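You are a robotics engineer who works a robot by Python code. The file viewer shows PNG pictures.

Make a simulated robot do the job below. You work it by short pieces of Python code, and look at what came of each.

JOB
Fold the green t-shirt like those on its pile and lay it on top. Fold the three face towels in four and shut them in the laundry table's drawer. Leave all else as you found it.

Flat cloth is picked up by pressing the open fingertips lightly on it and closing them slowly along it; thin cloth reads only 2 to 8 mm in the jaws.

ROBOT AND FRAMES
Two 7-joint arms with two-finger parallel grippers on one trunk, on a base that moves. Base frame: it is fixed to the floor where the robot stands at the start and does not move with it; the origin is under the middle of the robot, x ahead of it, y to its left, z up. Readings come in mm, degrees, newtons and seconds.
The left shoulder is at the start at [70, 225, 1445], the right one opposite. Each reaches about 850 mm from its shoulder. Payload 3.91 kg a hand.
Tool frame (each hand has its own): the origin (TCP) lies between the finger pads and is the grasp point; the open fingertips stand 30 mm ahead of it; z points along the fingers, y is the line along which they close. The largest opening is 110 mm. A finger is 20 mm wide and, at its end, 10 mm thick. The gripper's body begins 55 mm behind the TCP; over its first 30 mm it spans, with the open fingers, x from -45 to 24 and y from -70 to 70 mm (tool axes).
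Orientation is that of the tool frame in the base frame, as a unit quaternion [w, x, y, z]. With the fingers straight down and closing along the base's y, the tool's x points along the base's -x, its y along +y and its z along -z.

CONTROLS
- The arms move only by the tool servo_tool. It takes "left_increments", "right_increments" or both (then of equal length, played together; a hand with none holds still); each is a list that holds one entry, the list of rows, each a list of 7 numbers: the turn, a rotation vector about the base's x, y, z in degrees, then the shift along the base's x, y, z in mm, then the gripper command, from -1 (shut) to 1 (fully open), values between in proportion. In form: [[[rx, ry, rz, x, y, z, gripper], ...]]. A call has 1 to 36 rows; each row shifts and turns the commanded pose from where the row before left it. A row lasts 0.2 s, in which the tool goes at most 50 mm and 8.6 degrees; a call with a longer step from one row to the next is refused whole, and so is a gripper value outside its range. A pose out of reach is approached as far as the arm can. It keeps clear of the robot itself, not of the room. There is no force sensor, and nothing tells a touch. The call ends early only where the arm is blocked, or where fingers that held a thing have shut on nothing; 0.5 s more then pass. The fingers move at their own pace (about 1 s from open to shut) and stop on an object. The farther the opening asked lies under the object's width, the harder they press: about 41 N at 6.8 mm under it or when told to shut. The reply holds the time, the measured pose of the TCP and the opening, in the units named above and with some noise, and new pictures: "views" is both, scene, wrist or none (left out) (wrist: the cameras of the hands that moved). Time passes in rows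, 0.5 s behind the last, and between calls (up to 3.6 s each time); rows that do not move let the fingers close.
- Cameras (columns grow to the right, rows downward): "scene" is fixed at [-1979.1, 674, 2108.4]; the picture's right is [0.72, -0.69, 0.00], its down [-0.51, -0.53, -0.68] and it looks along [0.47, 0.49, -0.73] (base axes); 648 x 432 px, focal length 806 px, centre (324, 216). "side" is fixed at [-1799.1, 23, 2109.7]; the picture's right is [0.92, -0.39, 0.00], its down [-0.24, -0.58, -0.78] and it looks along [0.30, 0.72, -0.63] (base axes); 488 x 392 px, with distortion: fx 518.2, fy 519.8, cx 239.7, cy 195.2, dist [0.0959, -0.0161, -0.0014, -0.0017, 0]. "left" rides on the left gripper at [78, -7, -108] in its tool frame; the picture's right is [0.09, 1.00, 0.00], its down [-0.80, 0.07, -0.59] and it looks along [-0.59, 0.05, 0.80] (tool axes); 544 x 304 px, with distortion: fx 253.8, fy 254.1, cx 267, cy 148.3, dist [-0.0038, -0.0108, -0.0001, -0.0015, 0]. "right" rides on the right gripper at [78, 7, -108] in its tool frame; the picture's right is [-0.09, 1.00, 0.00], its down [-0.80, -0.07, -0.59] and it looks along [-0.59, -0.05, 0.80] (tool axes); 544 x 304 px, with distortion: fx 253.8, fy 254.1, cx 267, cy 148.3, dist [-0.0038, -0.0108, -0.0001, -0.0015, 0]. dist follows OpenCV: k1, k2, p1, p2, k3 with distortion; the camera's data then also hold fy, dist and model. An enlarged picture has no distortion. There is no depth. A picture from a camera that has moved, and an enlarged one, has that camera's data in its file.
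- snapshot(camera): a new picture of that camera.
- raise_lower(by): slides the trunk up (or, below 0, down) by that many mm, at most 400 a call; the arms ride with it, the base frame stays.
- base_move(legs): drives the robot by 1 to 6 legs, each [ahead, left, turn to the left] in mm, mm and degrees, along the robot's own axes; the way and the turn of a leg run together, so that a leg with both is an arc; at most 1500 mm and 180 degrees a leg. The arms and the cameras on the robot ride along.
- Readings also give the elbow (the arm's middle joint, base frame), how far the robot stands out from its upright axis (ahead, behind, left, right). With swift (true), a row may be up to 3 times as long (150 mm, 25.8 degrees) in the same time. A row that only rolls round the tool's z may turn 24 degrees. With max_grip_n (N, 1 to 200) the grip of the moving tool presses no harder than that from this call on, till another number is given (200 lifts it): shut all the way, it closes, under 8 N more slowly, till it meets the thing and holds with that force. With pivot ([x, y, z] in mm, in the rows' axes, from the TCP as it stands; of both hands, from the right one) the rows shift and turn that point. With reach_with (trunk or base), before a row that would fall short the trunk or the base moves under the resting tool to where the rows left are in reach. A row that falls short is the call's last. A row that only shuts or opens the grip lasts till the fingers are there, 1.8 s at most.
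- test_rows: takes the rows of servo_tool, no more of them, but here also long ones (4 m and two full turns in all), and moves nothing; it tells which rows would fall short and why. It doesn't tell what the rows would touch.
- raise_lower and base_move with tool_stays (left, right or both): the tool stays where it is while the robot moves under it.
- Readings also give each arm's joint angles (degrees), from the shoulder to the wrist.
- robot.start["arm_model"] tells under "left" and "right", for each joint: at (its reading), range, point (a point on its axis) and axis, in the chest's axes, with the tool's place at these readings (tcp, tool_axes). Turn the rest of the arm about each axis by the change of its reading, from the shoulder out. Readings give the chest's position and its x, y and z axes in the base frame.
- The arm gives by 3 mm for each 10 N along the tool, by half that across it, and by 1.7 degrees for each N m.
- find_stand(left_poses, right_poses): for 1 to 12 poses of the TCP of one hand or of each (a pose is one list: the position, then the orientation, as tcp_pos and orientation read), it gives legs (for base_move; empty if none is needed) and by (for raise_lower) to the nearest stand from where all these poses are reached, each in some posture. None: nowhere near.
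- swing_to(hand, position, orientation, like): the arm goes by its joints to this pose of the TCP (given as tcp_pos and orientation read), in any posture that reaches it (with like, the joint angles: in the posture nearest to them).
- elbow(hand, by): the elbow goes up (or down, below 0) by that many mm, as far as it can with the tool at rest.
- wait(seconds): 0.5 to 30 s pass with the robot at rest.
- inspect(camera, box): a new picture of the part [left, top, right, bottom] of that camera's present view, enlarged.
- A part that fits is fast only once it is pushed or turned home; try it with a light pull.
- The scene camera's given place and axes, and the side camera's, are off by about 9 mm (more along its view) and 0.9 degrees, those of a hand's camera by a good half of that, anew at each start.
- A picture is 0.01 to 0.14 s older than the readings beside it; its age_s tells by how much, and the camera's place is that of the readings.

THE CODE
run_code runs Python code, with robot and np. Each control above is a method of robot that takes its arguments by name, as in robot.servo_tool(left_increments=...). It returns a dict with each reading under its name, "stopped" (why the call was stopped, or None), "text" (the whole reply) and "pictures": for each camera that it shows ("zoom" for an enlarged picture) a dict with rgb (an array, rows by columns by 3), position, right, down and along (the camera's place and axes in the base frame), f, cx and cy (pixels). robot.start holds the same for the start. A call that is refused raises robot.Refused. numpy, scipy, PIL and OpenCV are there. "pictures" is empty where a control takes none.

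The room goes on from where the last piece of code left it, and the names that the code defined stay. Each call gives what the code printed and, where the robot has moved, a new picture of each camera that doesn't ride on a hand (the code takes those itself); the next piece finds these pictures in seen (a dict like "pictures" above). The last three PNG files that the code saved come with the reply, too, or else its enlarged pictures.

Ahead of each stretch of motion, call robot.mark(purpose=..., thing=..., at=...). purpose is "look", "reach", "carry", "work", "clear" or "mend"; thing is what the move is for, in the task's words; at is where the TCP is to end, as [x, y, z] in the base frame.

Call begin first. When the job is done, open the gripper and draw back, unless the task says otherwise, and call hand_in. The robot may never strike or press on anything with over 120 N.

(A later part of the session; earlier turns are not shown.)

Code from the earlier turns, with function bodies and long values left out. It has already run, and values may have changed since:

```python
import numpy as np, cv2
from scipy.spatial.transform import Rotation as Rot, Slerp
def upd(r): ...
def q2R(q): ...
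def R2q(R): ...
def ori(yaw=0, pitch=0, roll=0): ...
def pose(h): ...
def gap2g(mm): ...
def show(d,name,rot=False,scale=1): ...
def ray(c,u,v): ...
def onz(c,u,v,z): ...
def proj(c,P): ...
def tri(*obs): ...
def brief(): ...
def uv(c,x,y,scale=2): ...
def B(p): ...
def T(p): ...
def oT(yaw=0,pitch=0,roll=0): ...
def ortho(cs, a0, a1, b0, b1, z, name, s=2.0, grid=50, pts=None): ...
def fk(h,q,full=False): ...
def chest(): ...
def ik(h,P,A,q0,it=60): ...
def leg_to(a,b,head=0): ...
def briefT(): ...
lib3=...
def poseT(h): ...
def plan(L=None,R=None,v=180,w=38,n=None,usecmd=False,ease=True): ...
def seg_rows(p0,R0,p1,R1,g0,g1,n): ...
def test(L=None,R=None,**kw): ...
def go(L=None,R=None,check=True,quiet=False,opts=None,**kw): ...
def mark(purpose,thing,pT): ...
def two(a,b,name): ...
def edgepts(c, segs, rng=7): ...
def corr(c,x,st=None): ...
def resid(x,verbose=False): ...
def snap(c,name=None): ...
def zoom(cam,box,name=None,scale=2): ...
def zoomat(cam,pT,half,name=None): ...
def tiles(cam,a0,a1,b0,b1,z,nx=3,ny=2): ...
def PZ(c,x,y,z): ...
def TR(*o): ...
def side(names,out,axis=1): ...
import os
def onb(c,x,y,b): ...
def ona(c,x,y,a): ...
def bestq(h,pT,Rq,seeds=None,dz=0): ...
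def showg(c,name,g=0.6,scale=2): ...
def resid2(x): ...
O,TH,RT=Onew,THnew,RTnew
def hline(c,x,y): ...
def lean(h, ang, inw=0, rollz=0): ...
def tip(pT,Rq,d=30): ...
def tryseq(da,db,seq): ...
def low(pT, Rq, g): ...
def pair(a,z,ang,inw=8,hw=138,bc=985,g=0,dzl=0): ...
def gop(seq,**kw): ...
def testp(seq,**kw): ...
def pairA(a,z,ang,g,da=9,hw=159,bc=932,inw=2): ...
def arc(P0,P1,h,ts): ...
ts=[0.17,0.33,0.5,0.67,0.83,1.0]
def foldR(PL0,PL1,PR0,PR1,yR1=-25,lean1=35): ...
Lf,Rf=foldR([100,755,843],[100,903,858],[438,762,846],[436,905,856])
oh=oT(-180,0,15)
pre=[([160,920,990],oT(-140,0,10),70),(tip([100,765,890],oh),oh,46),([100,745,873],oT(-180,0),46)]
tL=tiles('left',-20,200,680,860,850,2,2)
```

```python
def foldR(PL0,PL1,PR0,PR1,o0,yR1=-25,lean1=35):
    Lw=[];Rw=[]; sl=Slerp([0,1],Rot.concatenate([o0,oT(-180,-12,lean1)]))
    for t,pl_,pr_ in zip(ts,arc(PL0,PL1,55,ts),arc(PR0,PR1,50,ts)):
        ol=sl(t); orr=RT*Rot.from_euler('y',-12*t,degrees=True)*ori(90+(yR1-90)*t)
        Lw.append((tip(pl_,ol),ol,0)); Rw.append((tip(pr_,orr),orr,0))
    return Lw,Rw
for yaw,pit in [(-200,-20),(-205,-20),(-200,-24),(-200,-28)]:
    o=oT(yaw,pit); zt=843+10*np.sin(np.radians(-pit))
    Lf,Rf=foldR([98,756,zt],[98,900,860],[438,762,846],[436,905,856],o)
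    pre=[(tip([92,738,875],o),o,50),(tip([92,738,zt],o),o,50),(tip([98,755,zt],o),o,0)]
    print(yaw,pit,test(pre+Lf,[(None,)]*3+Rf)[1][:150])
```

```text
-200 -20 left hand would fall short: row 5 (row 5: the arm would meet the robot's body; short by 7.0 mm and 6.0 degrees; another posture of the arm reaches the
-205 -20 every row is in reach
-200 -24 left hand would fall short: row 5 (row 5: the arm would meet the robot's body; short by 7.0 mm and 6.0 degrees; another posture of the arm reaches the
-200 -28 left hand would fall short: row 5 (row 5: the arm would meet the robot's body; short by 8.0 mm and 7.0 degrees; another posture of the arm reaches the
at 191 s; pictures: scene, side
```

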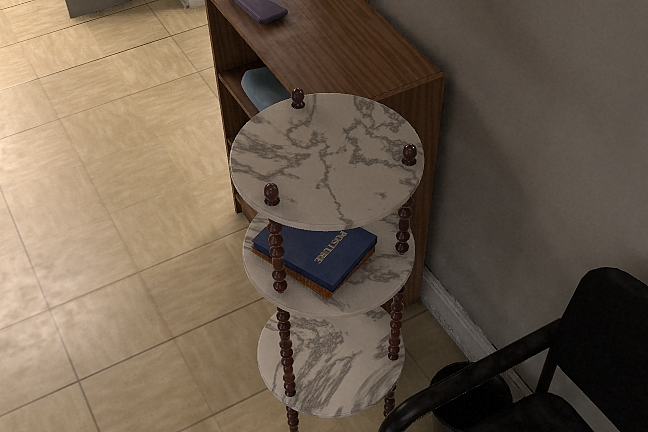

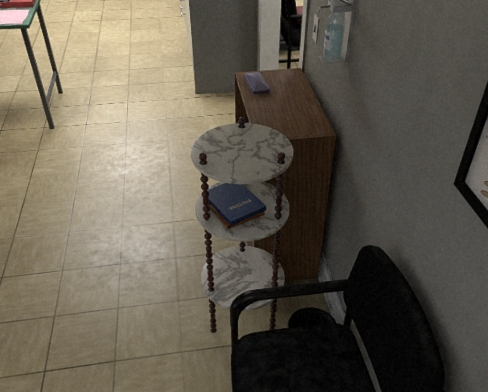

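```python
o=oT(-205,-20); zt=846.2
pre=[(tip([90,741,872],o),o,50),(tip([88,738,zt],o),o,50)]
go(pre,n=[3,3])
go([(tip([96,756,zt],o),o,0),(None,None,0)],n=[8,2],usecmd=True)
c=snap('left','a.png'); z=zoom('left',[420,280,680,460],'b.png')
```

```text
Traceback (most recent call last):
  File "code90", line 4, in <module>
    go(pre,n=[3,3])
    ~~^^^^^^^^^^^^^
Refused: row 1 steps farther than a row can; nothing moved
at 191 s; pictures: scene, side
```

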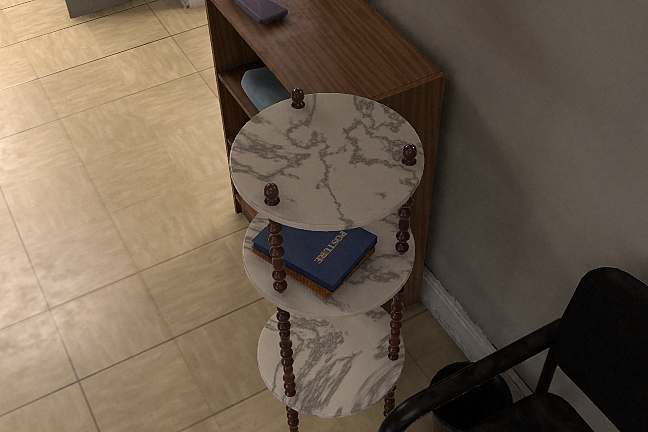

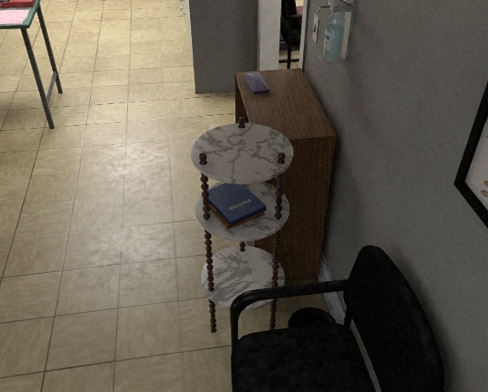

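```python
lib3b=lib3.replace("if n is not None and n[k]: m=n[k]","if n is not None and n[k]: m=max([n[k]]+[int(np.ceil(max(np.linalg.norm(tg[h][0]-cur[h][0])/48,np.degrees((tg[h][1]*cur[h][1].inv()).magnitude())/8.2))) for h in W])")
src=lib3b[lib3b.index('def plan'):lib3b.index('def seg_rows')]; exec(src)
go(pre,n=[3,3])
go([(tip([96,756,zt],o),o,0),(None,None,0)],n=[8,2],usecmd=True)
c=snap('left','a.png'); z=zoom('left',[420,280,680,460],'b.png')
```

```text
left [ 79.1 742.2 875.4] z [ 0.31 -0.14 -0.94] y [-0.42 -0.91 -0.  ] gap 48.5 J [70.7, -19.5, -108.1, 87.6, -74.9, -37.9, -8.4] elb [ 124. 1032. 1190.]
right [437.7 761.2 876.2] z [-0. -0. -1.] y [-1. -0.  0.] gap 3.0 J [84.5, 2.3, -131.2, 31.8, -60.2, 30.4, 39.6] elb [ 163.  703. 1246.]
t 194.2 base [-204.  926.] -0.1 chest z 1287.0 stopped None
left [ 87.  759.1 875.7] z [ 0.31 -0.15 -0.94] y [-0.42 -0.91 -0.  ] gap 6.0 J [71.6, -16.0, -108.1, 91.0, -74.4, -38.2, -8.7] elb [ 131. 1049. 1192.]
right [437.8 761.  876.2] z [-0. -0. -1.] y [-1. -0.  0.] gap 3.0 J [84.6, 2.3, -131.2, 31.8, -60.2, 30.5, 39.6] elb [ 163.  703. 1245.]
t 196.2 base [-204.  926.] -0.1 chest z 1286.9 stopped None
at 196 s; pictures: scene, side, a.png, b.png
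```

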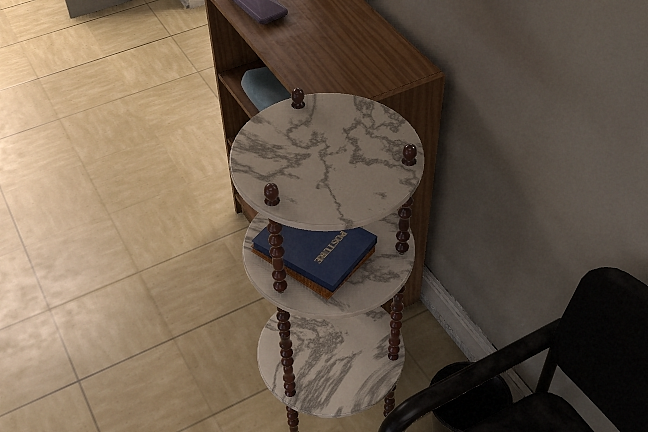

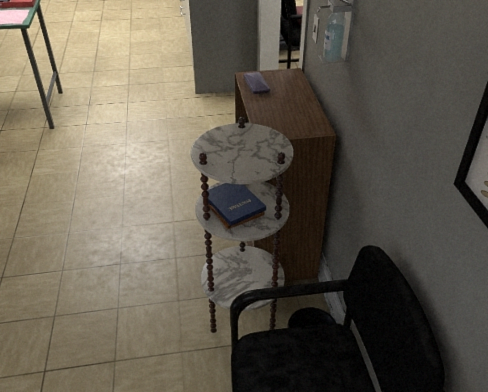

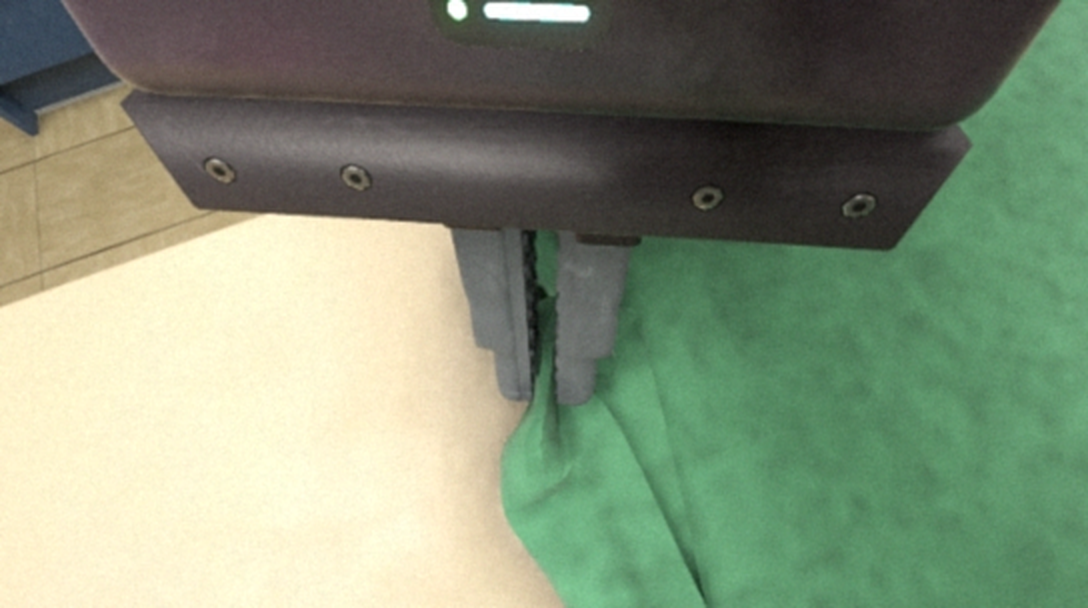

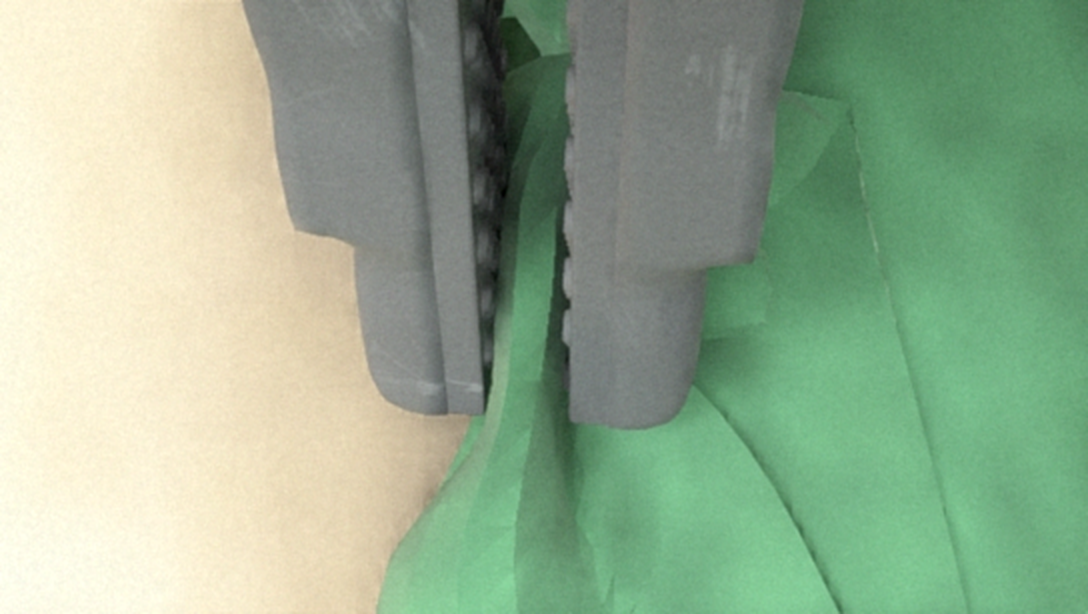

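```python
Lf,Rf=foldR([96,757,847],[96,899,860],[438,761,846],[436,906,856],o)
print(test(Lf,Rf,v=90))
mark('work','green t-shirt',Lf[-1][0])
go(Lf,Rf,v=90)
cL27=snap('left','a.png'); cR27=snap('right','b.png')
```

```text
(18, 'every row is in reach')
left [ 91.1 918.6 883.2] z [ 0.2  -0.57 -0.8 ] y [-0.   -0.81  0.58] gap 5.8 J [62.1, 46.0, -110.7, 126.6, -20.3, -33.6, -39.1] elb [  58. 1353. 1177.]
right [428.7 907.6 885.5] z [ 0.21 -0.   -0.98] y [0.41 0.91 0.08] gap 2.8 J [75.4, -1.9, -91.6, 36.6, -67.6, -15.0, 150.5] elb [ 154.  729. 1211.]
t 200.9 base [-204.  926.] -0.1 chest z 1286.9 stopped None
at 201 s; pictures: scene, side, a.png, b.png
```

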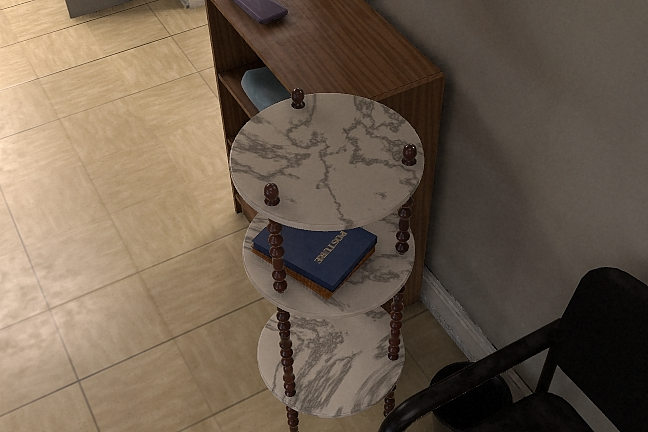

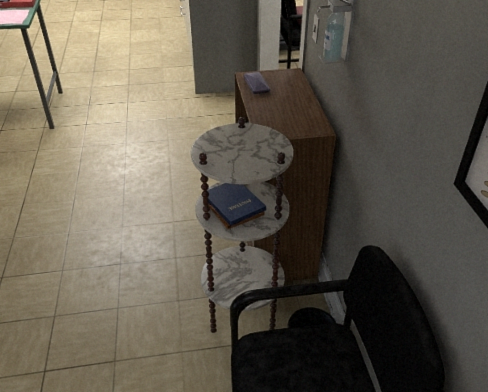

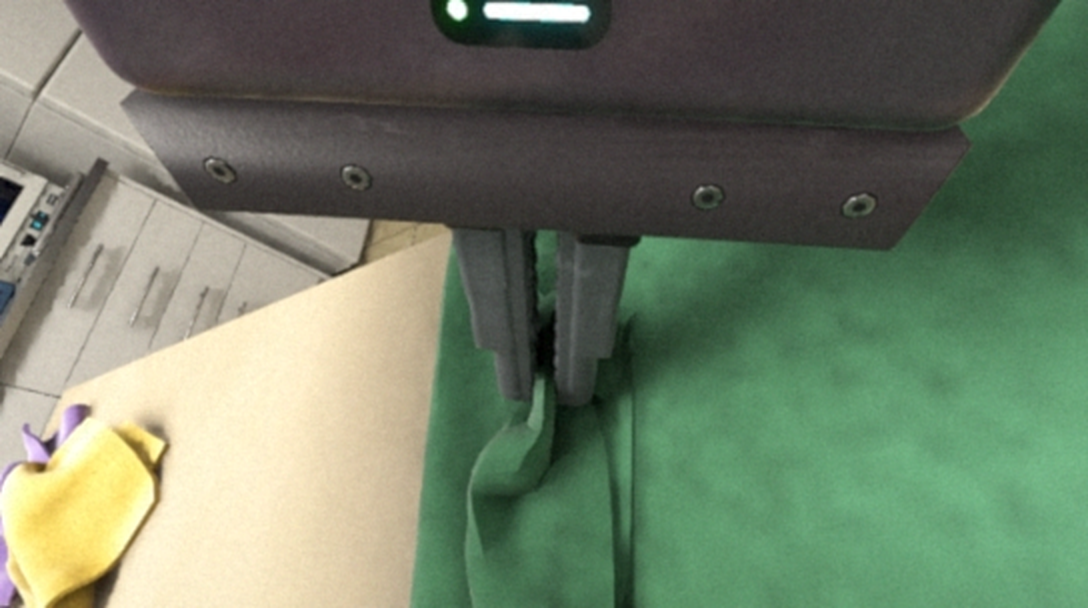

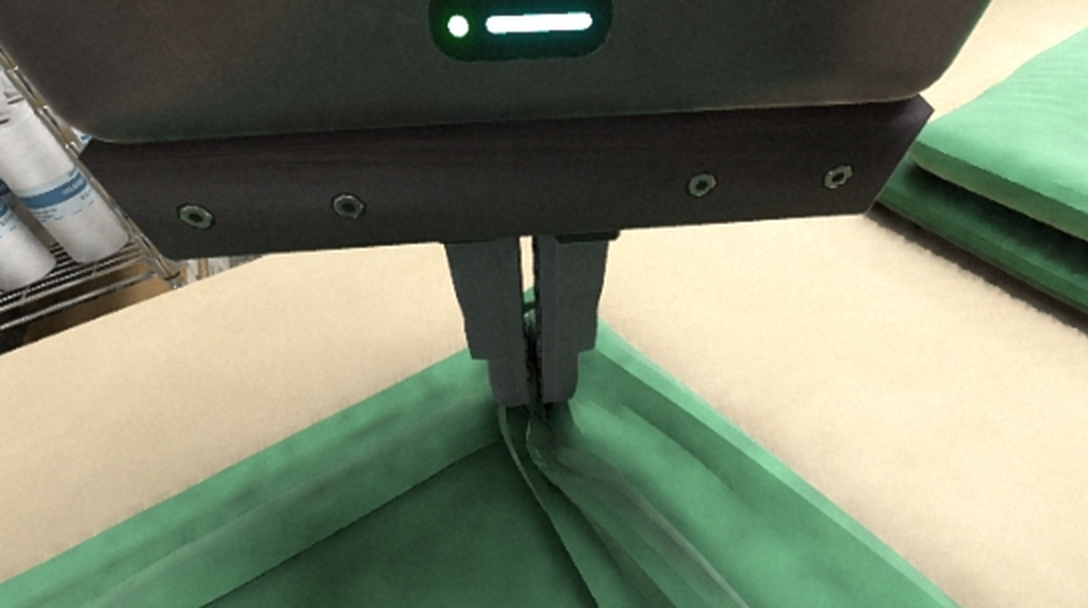

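```python
tL=tiles('left',-20,200,780,1000,850,2,2); ortho(tL,-30,180,780,1000,848,'l.png',s=2.4,grid=25)
tR=tiles('right',350,500,780,1000,850,2,2); ortho(tR,320,530,780,1000,848,'r.png',s=2.4,grid=25); side(['l.png','r.png'],'a.png'); os.remove('l.png'); os.remove('r.png')
z=zoom('right',[400,330,800,608]); showg(z,'b.png',0.7); z=zoom('left',[380,330,760,608]); showg(z,'c.png',0.8)
```

```text
at 201 s; pictures: a.png, b.png, c.png
```

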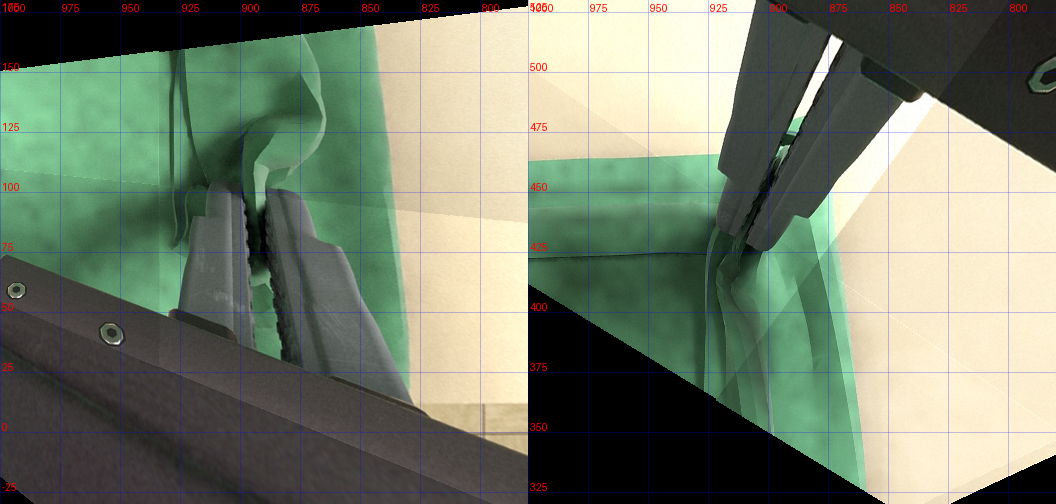

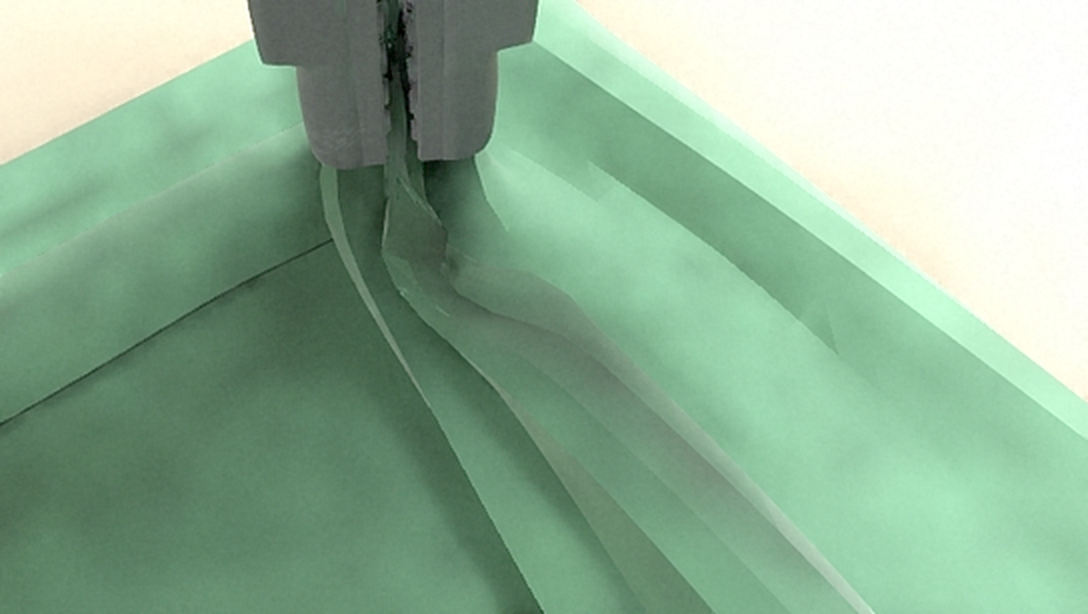

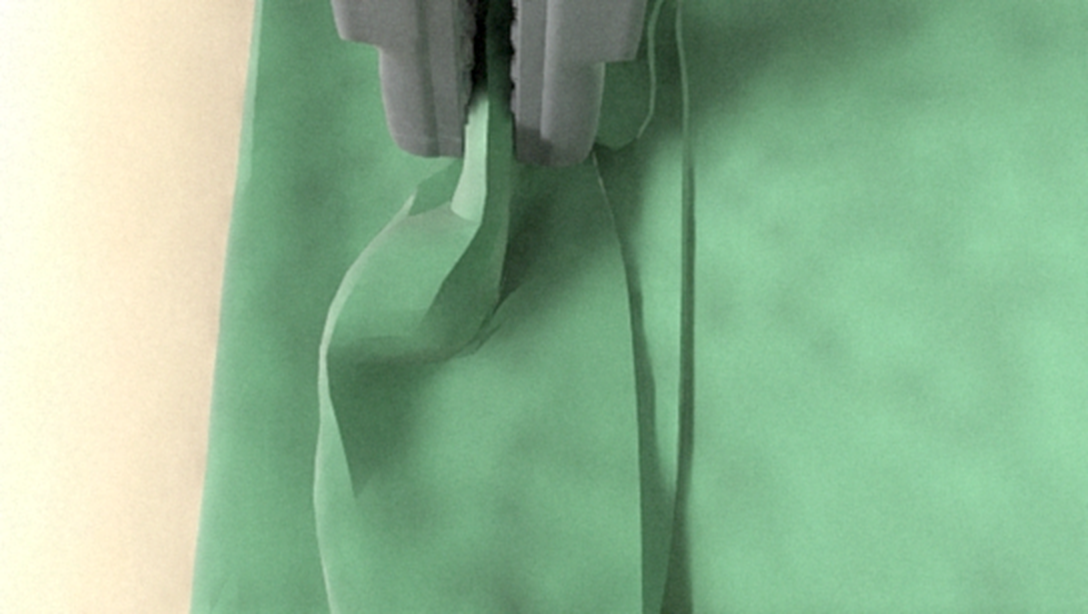

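```python
def oRt(t,yR1=-25): return RT*Rot.from_euler('y',-12*t,degrees=True)*ori(90+(yR1-90)*t)
slL=Slerp([0,1],Rot.concatenate([o,oT(-180,-12,35)]))
def wp2(bL,zL,bR,zR,t,aL=96,aR=437):
    ol,orr=slL(t),oRt(t); return (tip([aL,bL,zL],ol),ol,0),(tip([aR,bR,zR],orr),orr,0)
seq=[wp2(875,905,885,910,0.72),wp2(835,922,845,935,0.5),wp2(785,900,790,908,0.25),wp2(757,862,761,862,0.05)]
print(testp(seq,v=90))
mark('mend','green t-shirt',seq[-1][0][0])
gop(seq,v=90)
cL28=snap('left','a.png'); cR28=snap('right','b.png')
```

```text
(17, 'every row is in reach')
left [ 87.3 760.6 889.9] z [ 0.3  -0.16 -0.94] y [-0.4  -0.92  0.03] gap 5.5 J [76.2, -16.0, -108.8, 94.0, -73.1, -34.3, -3.9] elb [ 138. 1050. 1214.]
right [436.6 760.3 890.9] z [ 0.01  0.01 -1.  ] y [-0.99  0.1  -0.01] gap 2.8 J [86.8, 6.0, -126.6, 37.6, -61.9, 25.8, 45.3] elb [ 163.  684. 1259.]
t 205.7 base [-204.  926.] -0.1 chest z 1287.8 stopped None
at 206 s; pictures: scene, side, a.png, b.png
```

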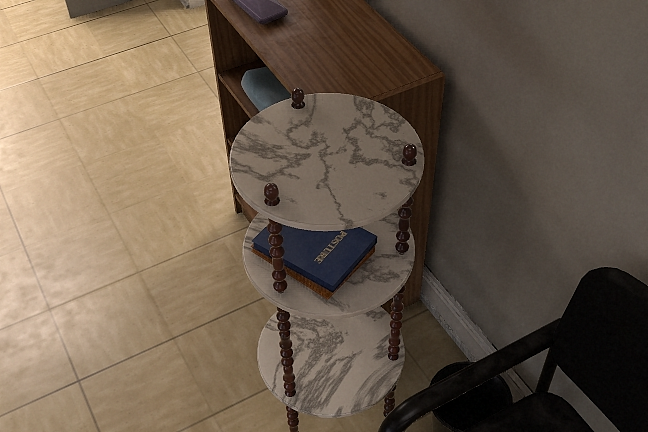

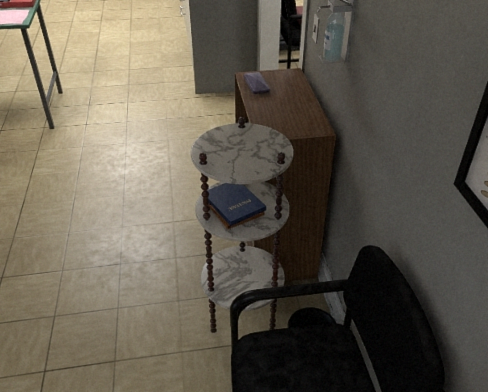

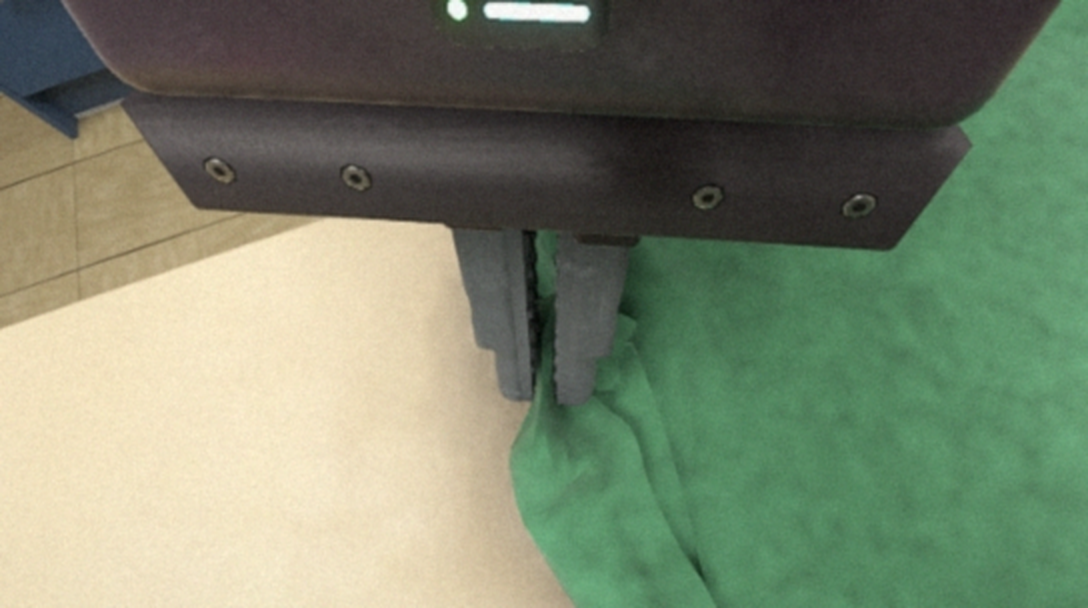

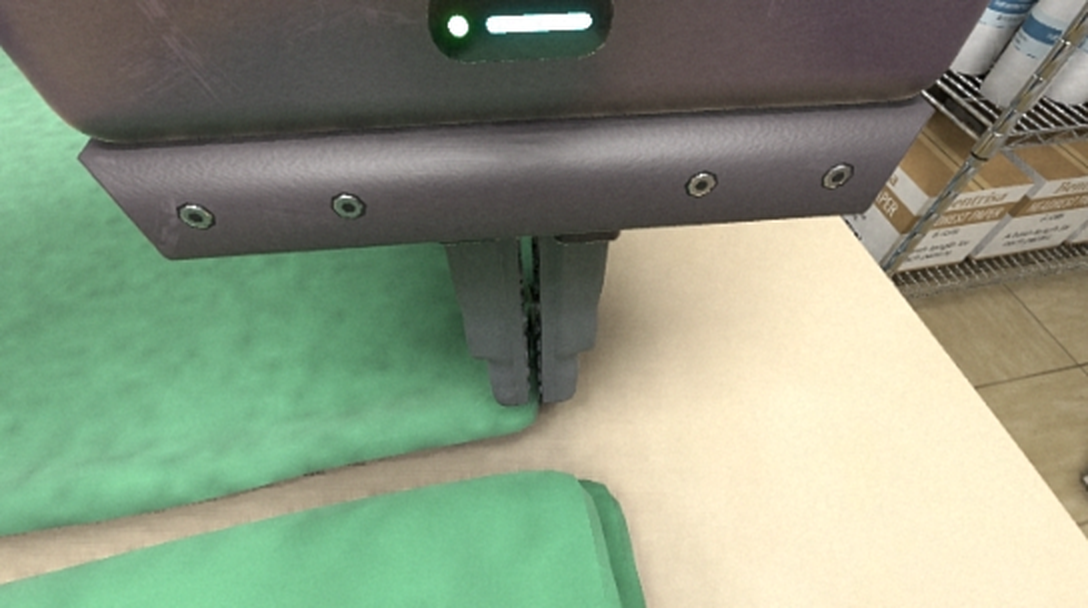

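```python
seq=[wp2(771,888,775,888,0.16,93,439),wp2(798,913,802,913,0.33,92,439),wp2(829,934,834,934,0.5,92,439)]
mark('work','green t-shirt',wp2(899,860,906,856,1)[0][0])
gop(seq,v=80)
cL29=snap('left','a.png'); cR29=snap('right','b.png')
```

```text
left [ 84.8 841.4 961. ] z [ 0.24 -0.36 -0.9 ] y [-0.23 -0.92  0.31] gap 5.5 J [83.4, 10.5, -102.9, 124.1, -65.4, -34.1, 5.5] elb [ 161. 1185. 1248.]
right [436.6 834.2 964.1] z [ 0.1   0.   -0.99] y [-0.53  0.84 -0.05] gap 2.8 J [89.9, 6.7, -105.5, 45.6, -73.9, 6.9, 98.3] elb [ 164.  684. 1281.]
t 208.5 base [-204.  926.] -0.1 chest z 1286.3 stopped None
at 209 s; pictures: scene, side, a.png, b.png
```

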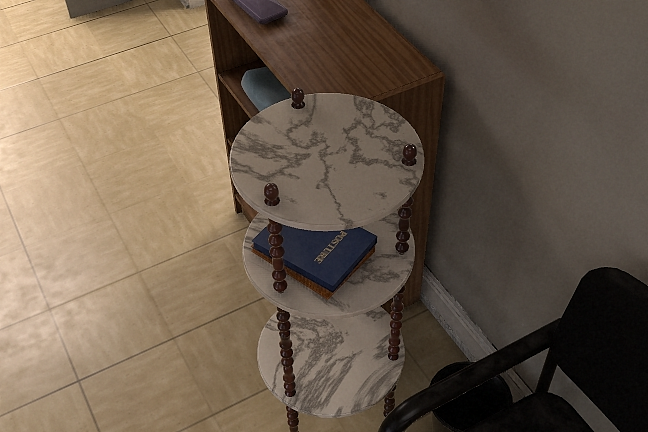

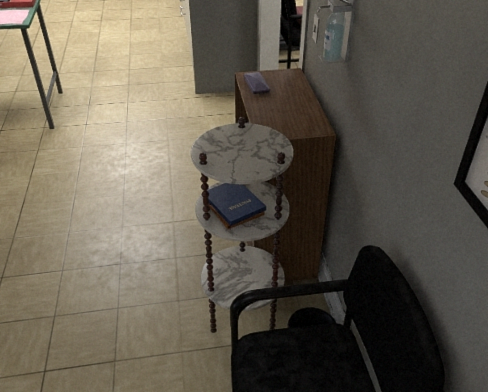

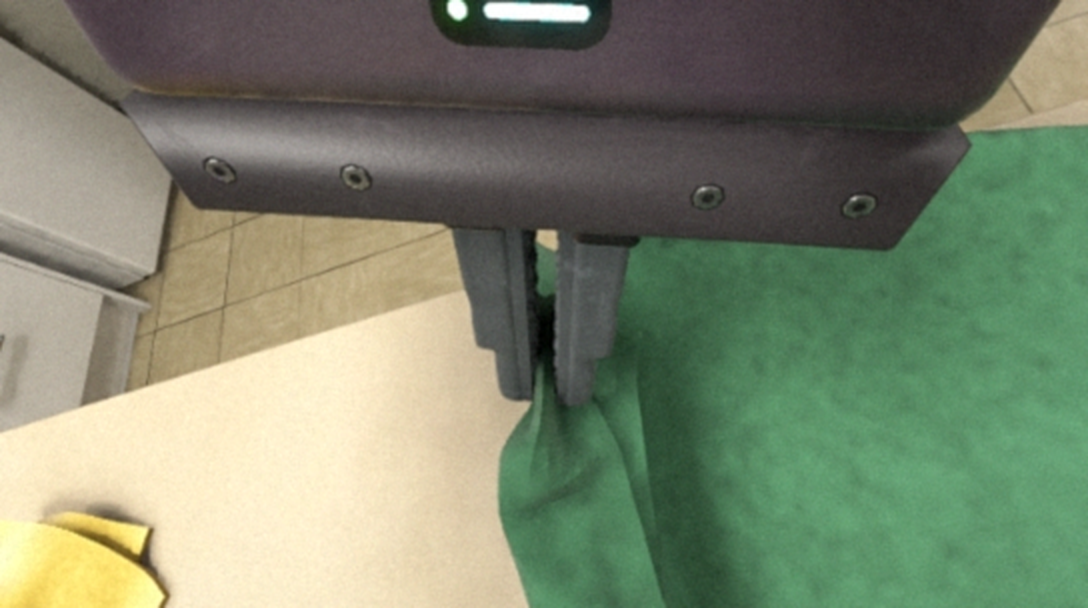

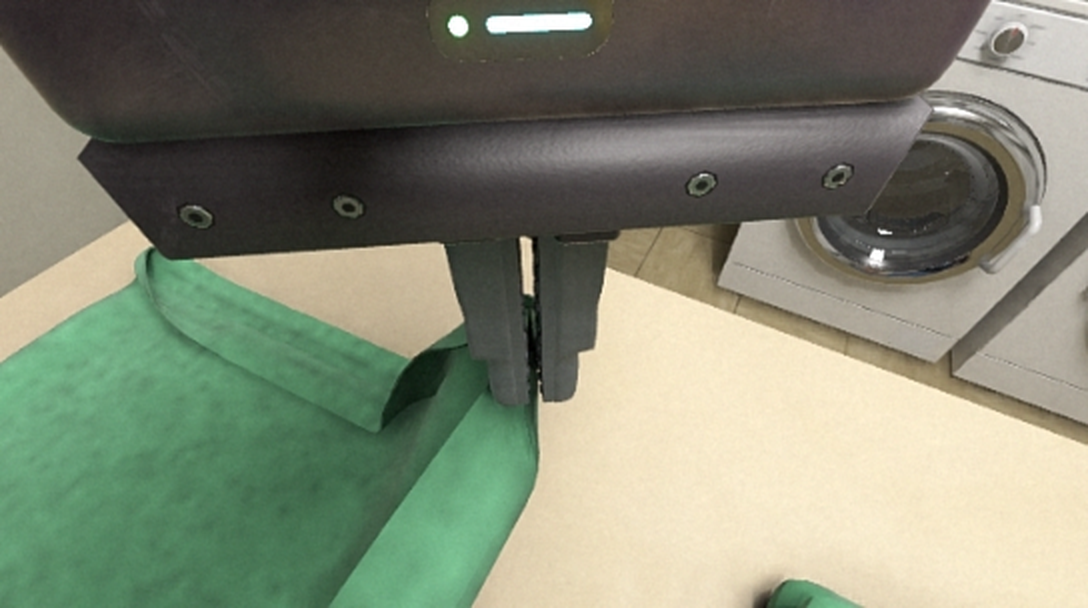

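```python
z=zoom('right',[300,290,620,608]); showg(z,'a.png',0.8)
print(PZ(cR29,380,430,846),PZ(cR29,410,358,842),ona(cR29,415,362,440),ona(cR29,465,343,445),PZ(cR29,340,570,845),PZ(cR29,150,250,860))
print(PZ(cR29,330,606,930),PZ(cR29,472,606,925),PZ(cR29,536,470,925))
```

```text
[430.3 910.9 846. ] [473.2 926.7 842. ] [440.  886.5 905.4] [445. 865. 925.] [374.5 885.6 845. ] [ 454.  1096.1  860. ]
[360.7 847.2 930. ] [376.9 818.5 925. ] [415.4 821.  925. ]
at 209 s; pictures: a.png
```

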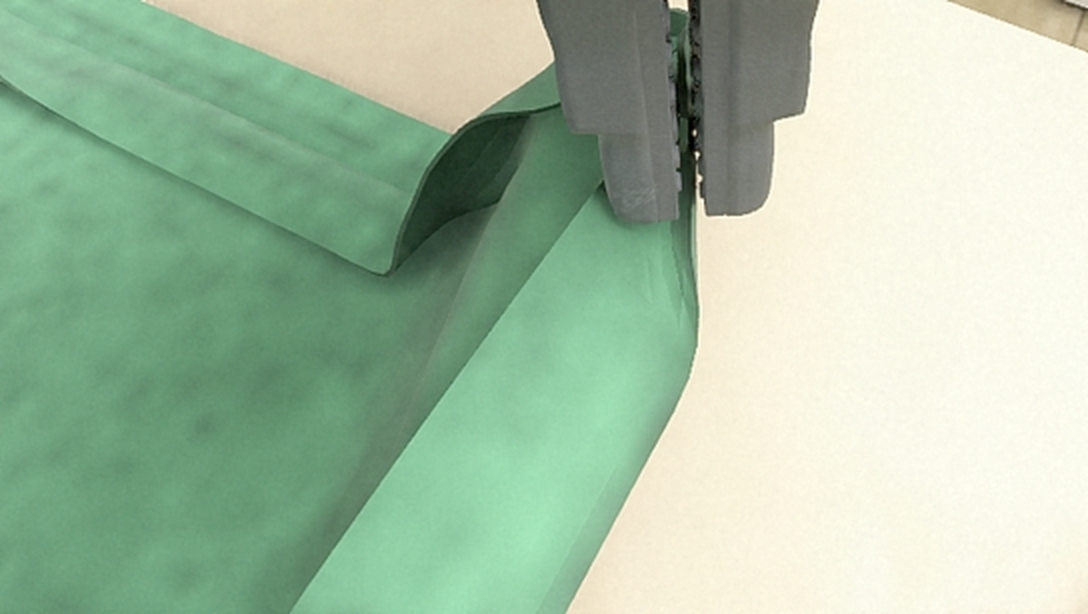

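```python
seq=[wp2(788,903,792,905,0.25,94,438),wp2(762,872,764,872,0.08,96,438),wp2(755,853,757,849,0.02,96,438)]
mark('mend','green t-shirt',seq[-1][1][0])
gop(seq,v=90,quiet=True)
p,R=poseT('right'); oh=oT(180,-18)
Rw=[(p+[2,0,1],R,22),(p+[10,0,30],R,30),(tip([428,772,900],oh),oh,38)]
print(test(None,Rw))
go(None,Rw,n=[3,2,11])
cR30=snap('right','a.png'); tR=tiles('right',330,480,700,880,850,2,2); ortho(tR,280,490,690,900,846,'b.png',s=3.5,grid=25)
```

```text
(15, 'every row is in reach')
left [ 86.8 759.3 881.7] z [ 0.31 -0.15 -0.94] y [-0.41 -0.91  0.01] gap 5.5 J [78.4, -18.0, -111.7, 93.2, -70.6, -32.1, -3.4] elb [ 137. 1040. 1223.]
right [418.6 772.1 928.3] z [ 0.31  0.   -0.95] y [ 0. -1. -0.] gap 38.5 J [98.5, 22.4, -125.7, 76.6, -49.5, -0.3, -33.1] elb [ 147.  601. 1317.]
t 221.6 base [-204.  926.] -0.1 chest z 1286.1 stopped None
at 222 s; pictures: scene, side, a.png, b.png
```

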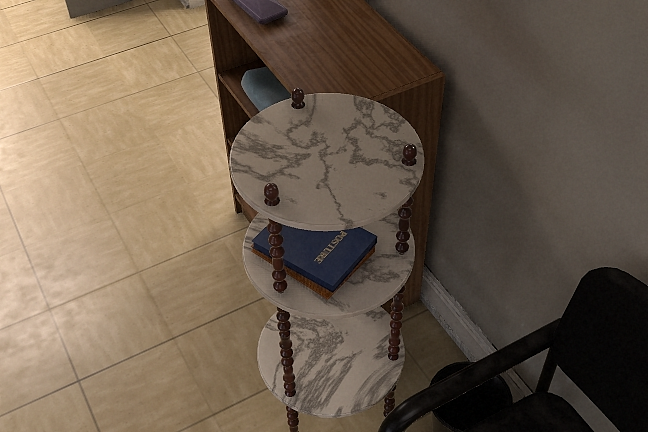

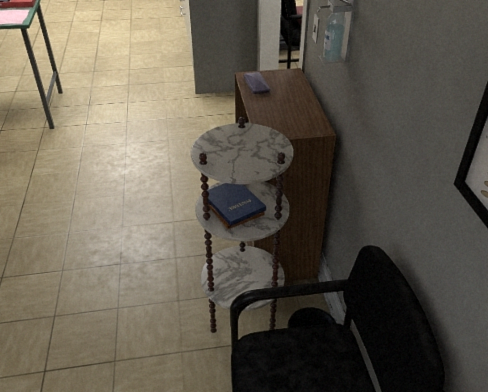

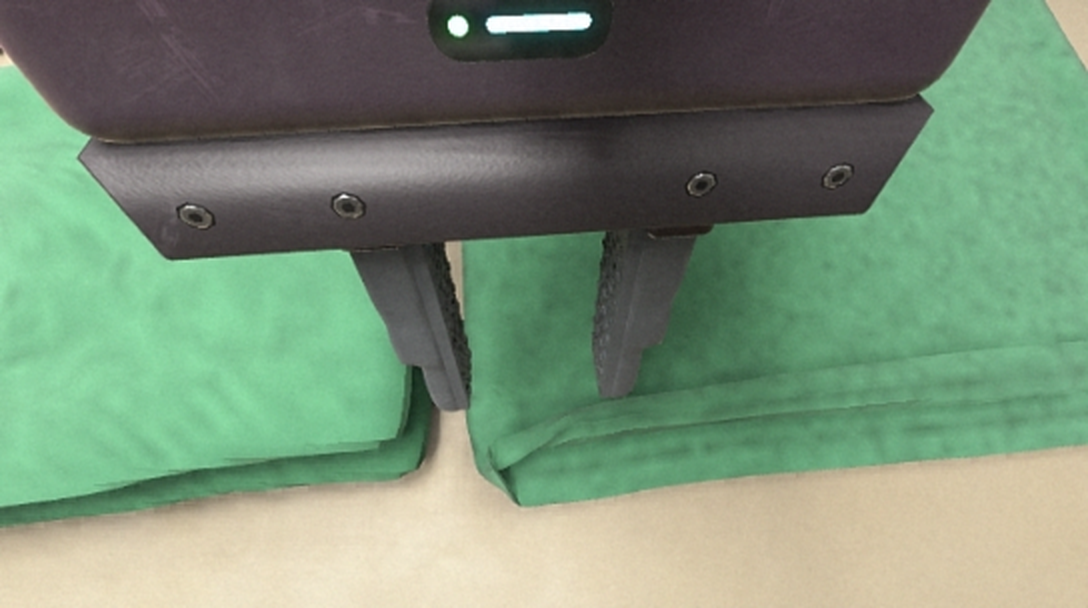

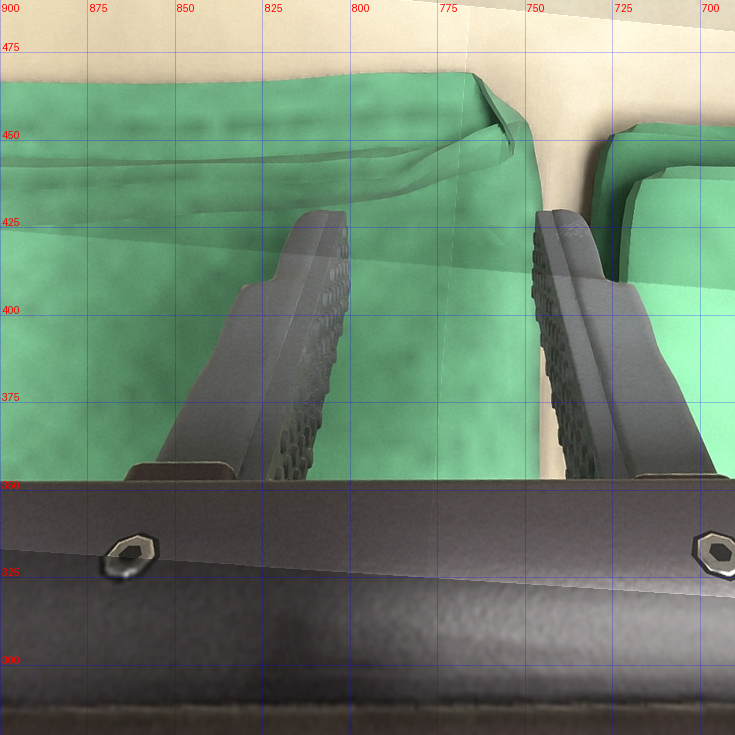

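```python
oh=oT(180,-18); zt=841.5+10*np.sin(np.radians(18))
Rw=[(tip([445,758,872],oh),oh,28),(tip([445,757.5,zt],oh),oh,28)]
go(None,Rw,n=[3,3],quiet=True)
c=snap('right'); z=zoom('right',[400,300,680,500],'b.png')
go(None,[(tip([445,768,zt],oh),oh,0),(None,None,0)],n=[6,2],usecmd=True)
c=snap('right','a.png'); z=zoom('right',[400,300,680,500],'c.png')
```

```text
left [ 86.3 759.2 881.6] z [ 0.31 -0.15 -0.94] y [-0.41 -0.91  0.01] gap 5.5 J [78.6, -18.1, -112.0, 93.1, -70.4, -31.9, -3.3] elb [ 137. 1039. 1224.]
right [436.4 767.7 874.5] z [ 0.32  0.   -0.95] y [-0. -1. -0.] gap 3.0 J [89.2, 19.2, -124.0, 65.2, -46.1, -1.6, -38.7] elb [ 153.  617. 1272.]
t 224.9 base [-204.  926.] -0.1 chest z 1286.7 stopped None
at 225 s; pictures: scene, side, b.png, a.png, c.png
```

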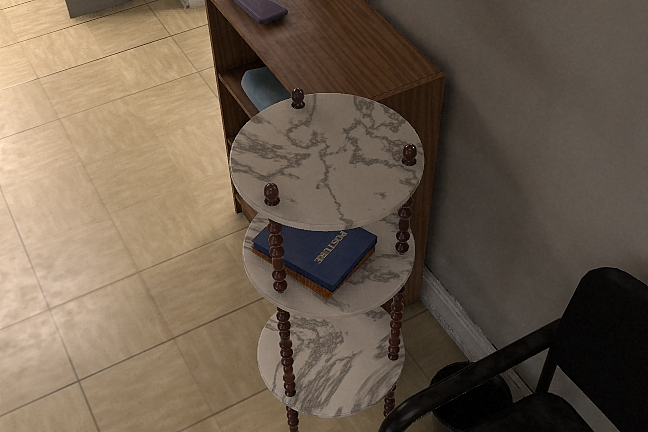

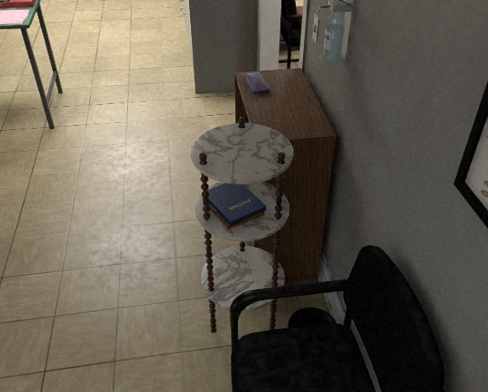

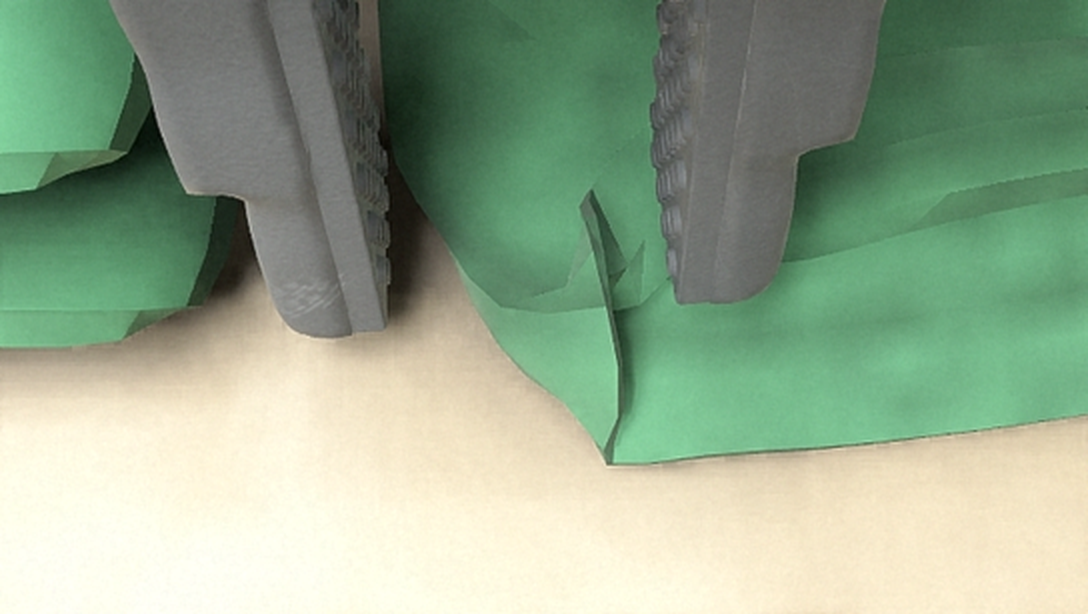

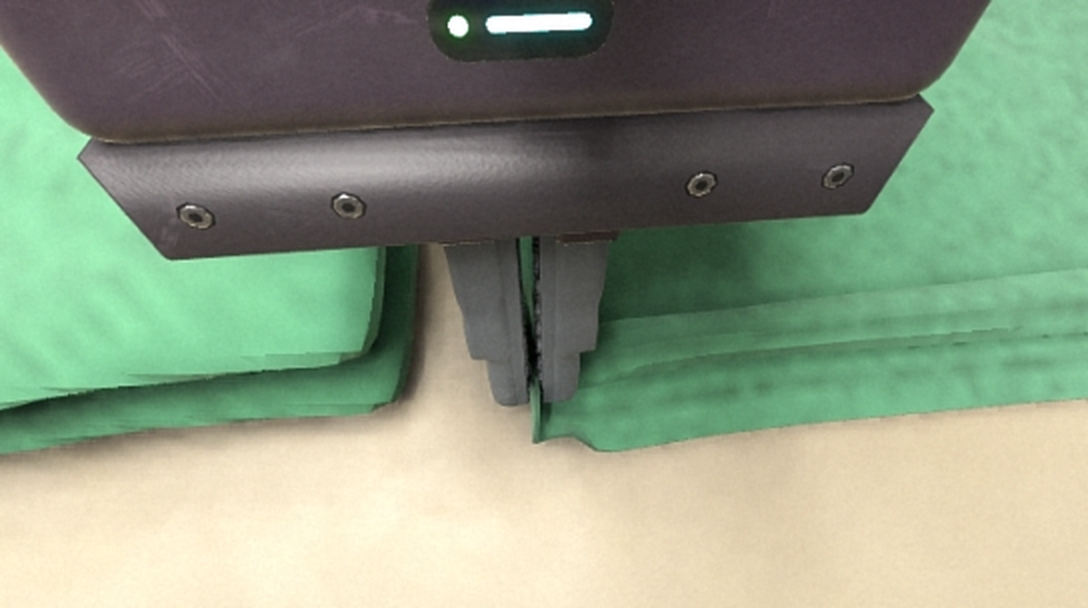

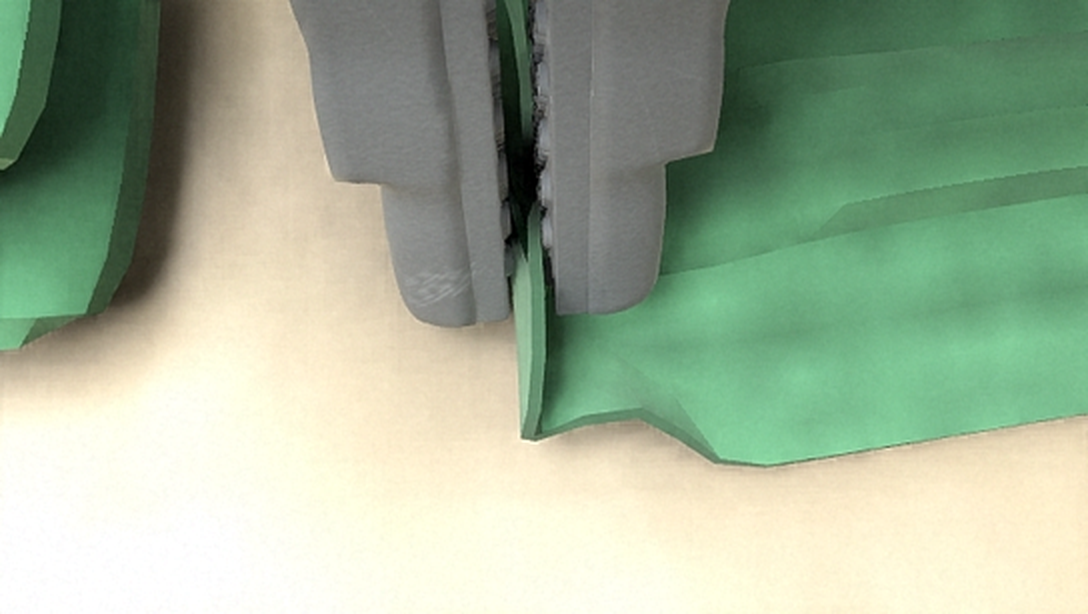

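```python
def sidelean(base,ang): # lean the wrist toward +b by ang (about the a axis)
    return RT*Rot.from_euler('x',-ang,degrees=True)*RT.inv()*base
slL=Slerp([0,1],Rot.concatenate([o,oT(-180,-12)]))
def wp3(phi,bf=(822,822.5),r=(67,54.5),aL=93,aR=447,endlean=40):
    ph=np.radians(phi); out=[]
    ln=endlean*max(0,(phi-50)/130)
    for k,(a_,base) in enumerate(((aL,slL(min(1,phi/120))),(aR,oh))):
        rr=r[k]-(5 if phi>90 else 0)*(phi-90)/90
        b_=bf[k]-rr*np.cos(ph); z_=847+10*min(1,phi/90)+rr*np.sin(ph)
        oo=sidelean(base,ln); out.append((tip([a_,b_,z_],oo),oo,0))
    return tuple(out)
seq=[wp3(x) for x in (25,50,72,95)]; seq2=[wp3(x) for x in (120,145,165,180)]
print((RT.inv()*seq2[-1][0][1]).apply([0,0,1]).round(2),testp(seq+seq2,v=80))
mark('work','green t-shirt',seq2[-1][0][0])
gop(seq,v=80)
cL31=snap('left','a.png'); cR31=snap('right','b.png')
```

```text
[ 0.21 -0.63 -0.75] (16, "right hand would fall short: row 16 (row 16: the arm would meet the robot's body; short by 4.0 mm and 1.0 degrees; no clear posture reaches the last pose from here; it does with the base 71.0 mm ahead and 71.0 to the left; it does with the tool turned by [29.0, -2.0, 7.0] degrees about the base axes; with reach_with the robot looks for a place from which the rows are in reach)")
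left [ 86.8 835.6 951.6] z [ 0.23 -0.26 -0.94] y [-0.09 -0.96  0.25] gap 5.5 J [91.1, 1.5, -108.3, 119.3, -65.2, -27.1, 20.4] elb [ 166. 1139. 1288.]
right [437.6 833.6 936.2] z [ 0.31 -0.23 -0.92] y [ 0.   -0.97  0.24] gap 3.0 J [94.0, 0.9, -124.3, 56.0, -65.0, -0.7, -33.5] elb [ 164.  711. 1298.]
t 227.7 base [-204.  926.] -0.1 chest z 1287.9 stopped None
at 228 s; pictures: scene, side, a.png, b.png
```

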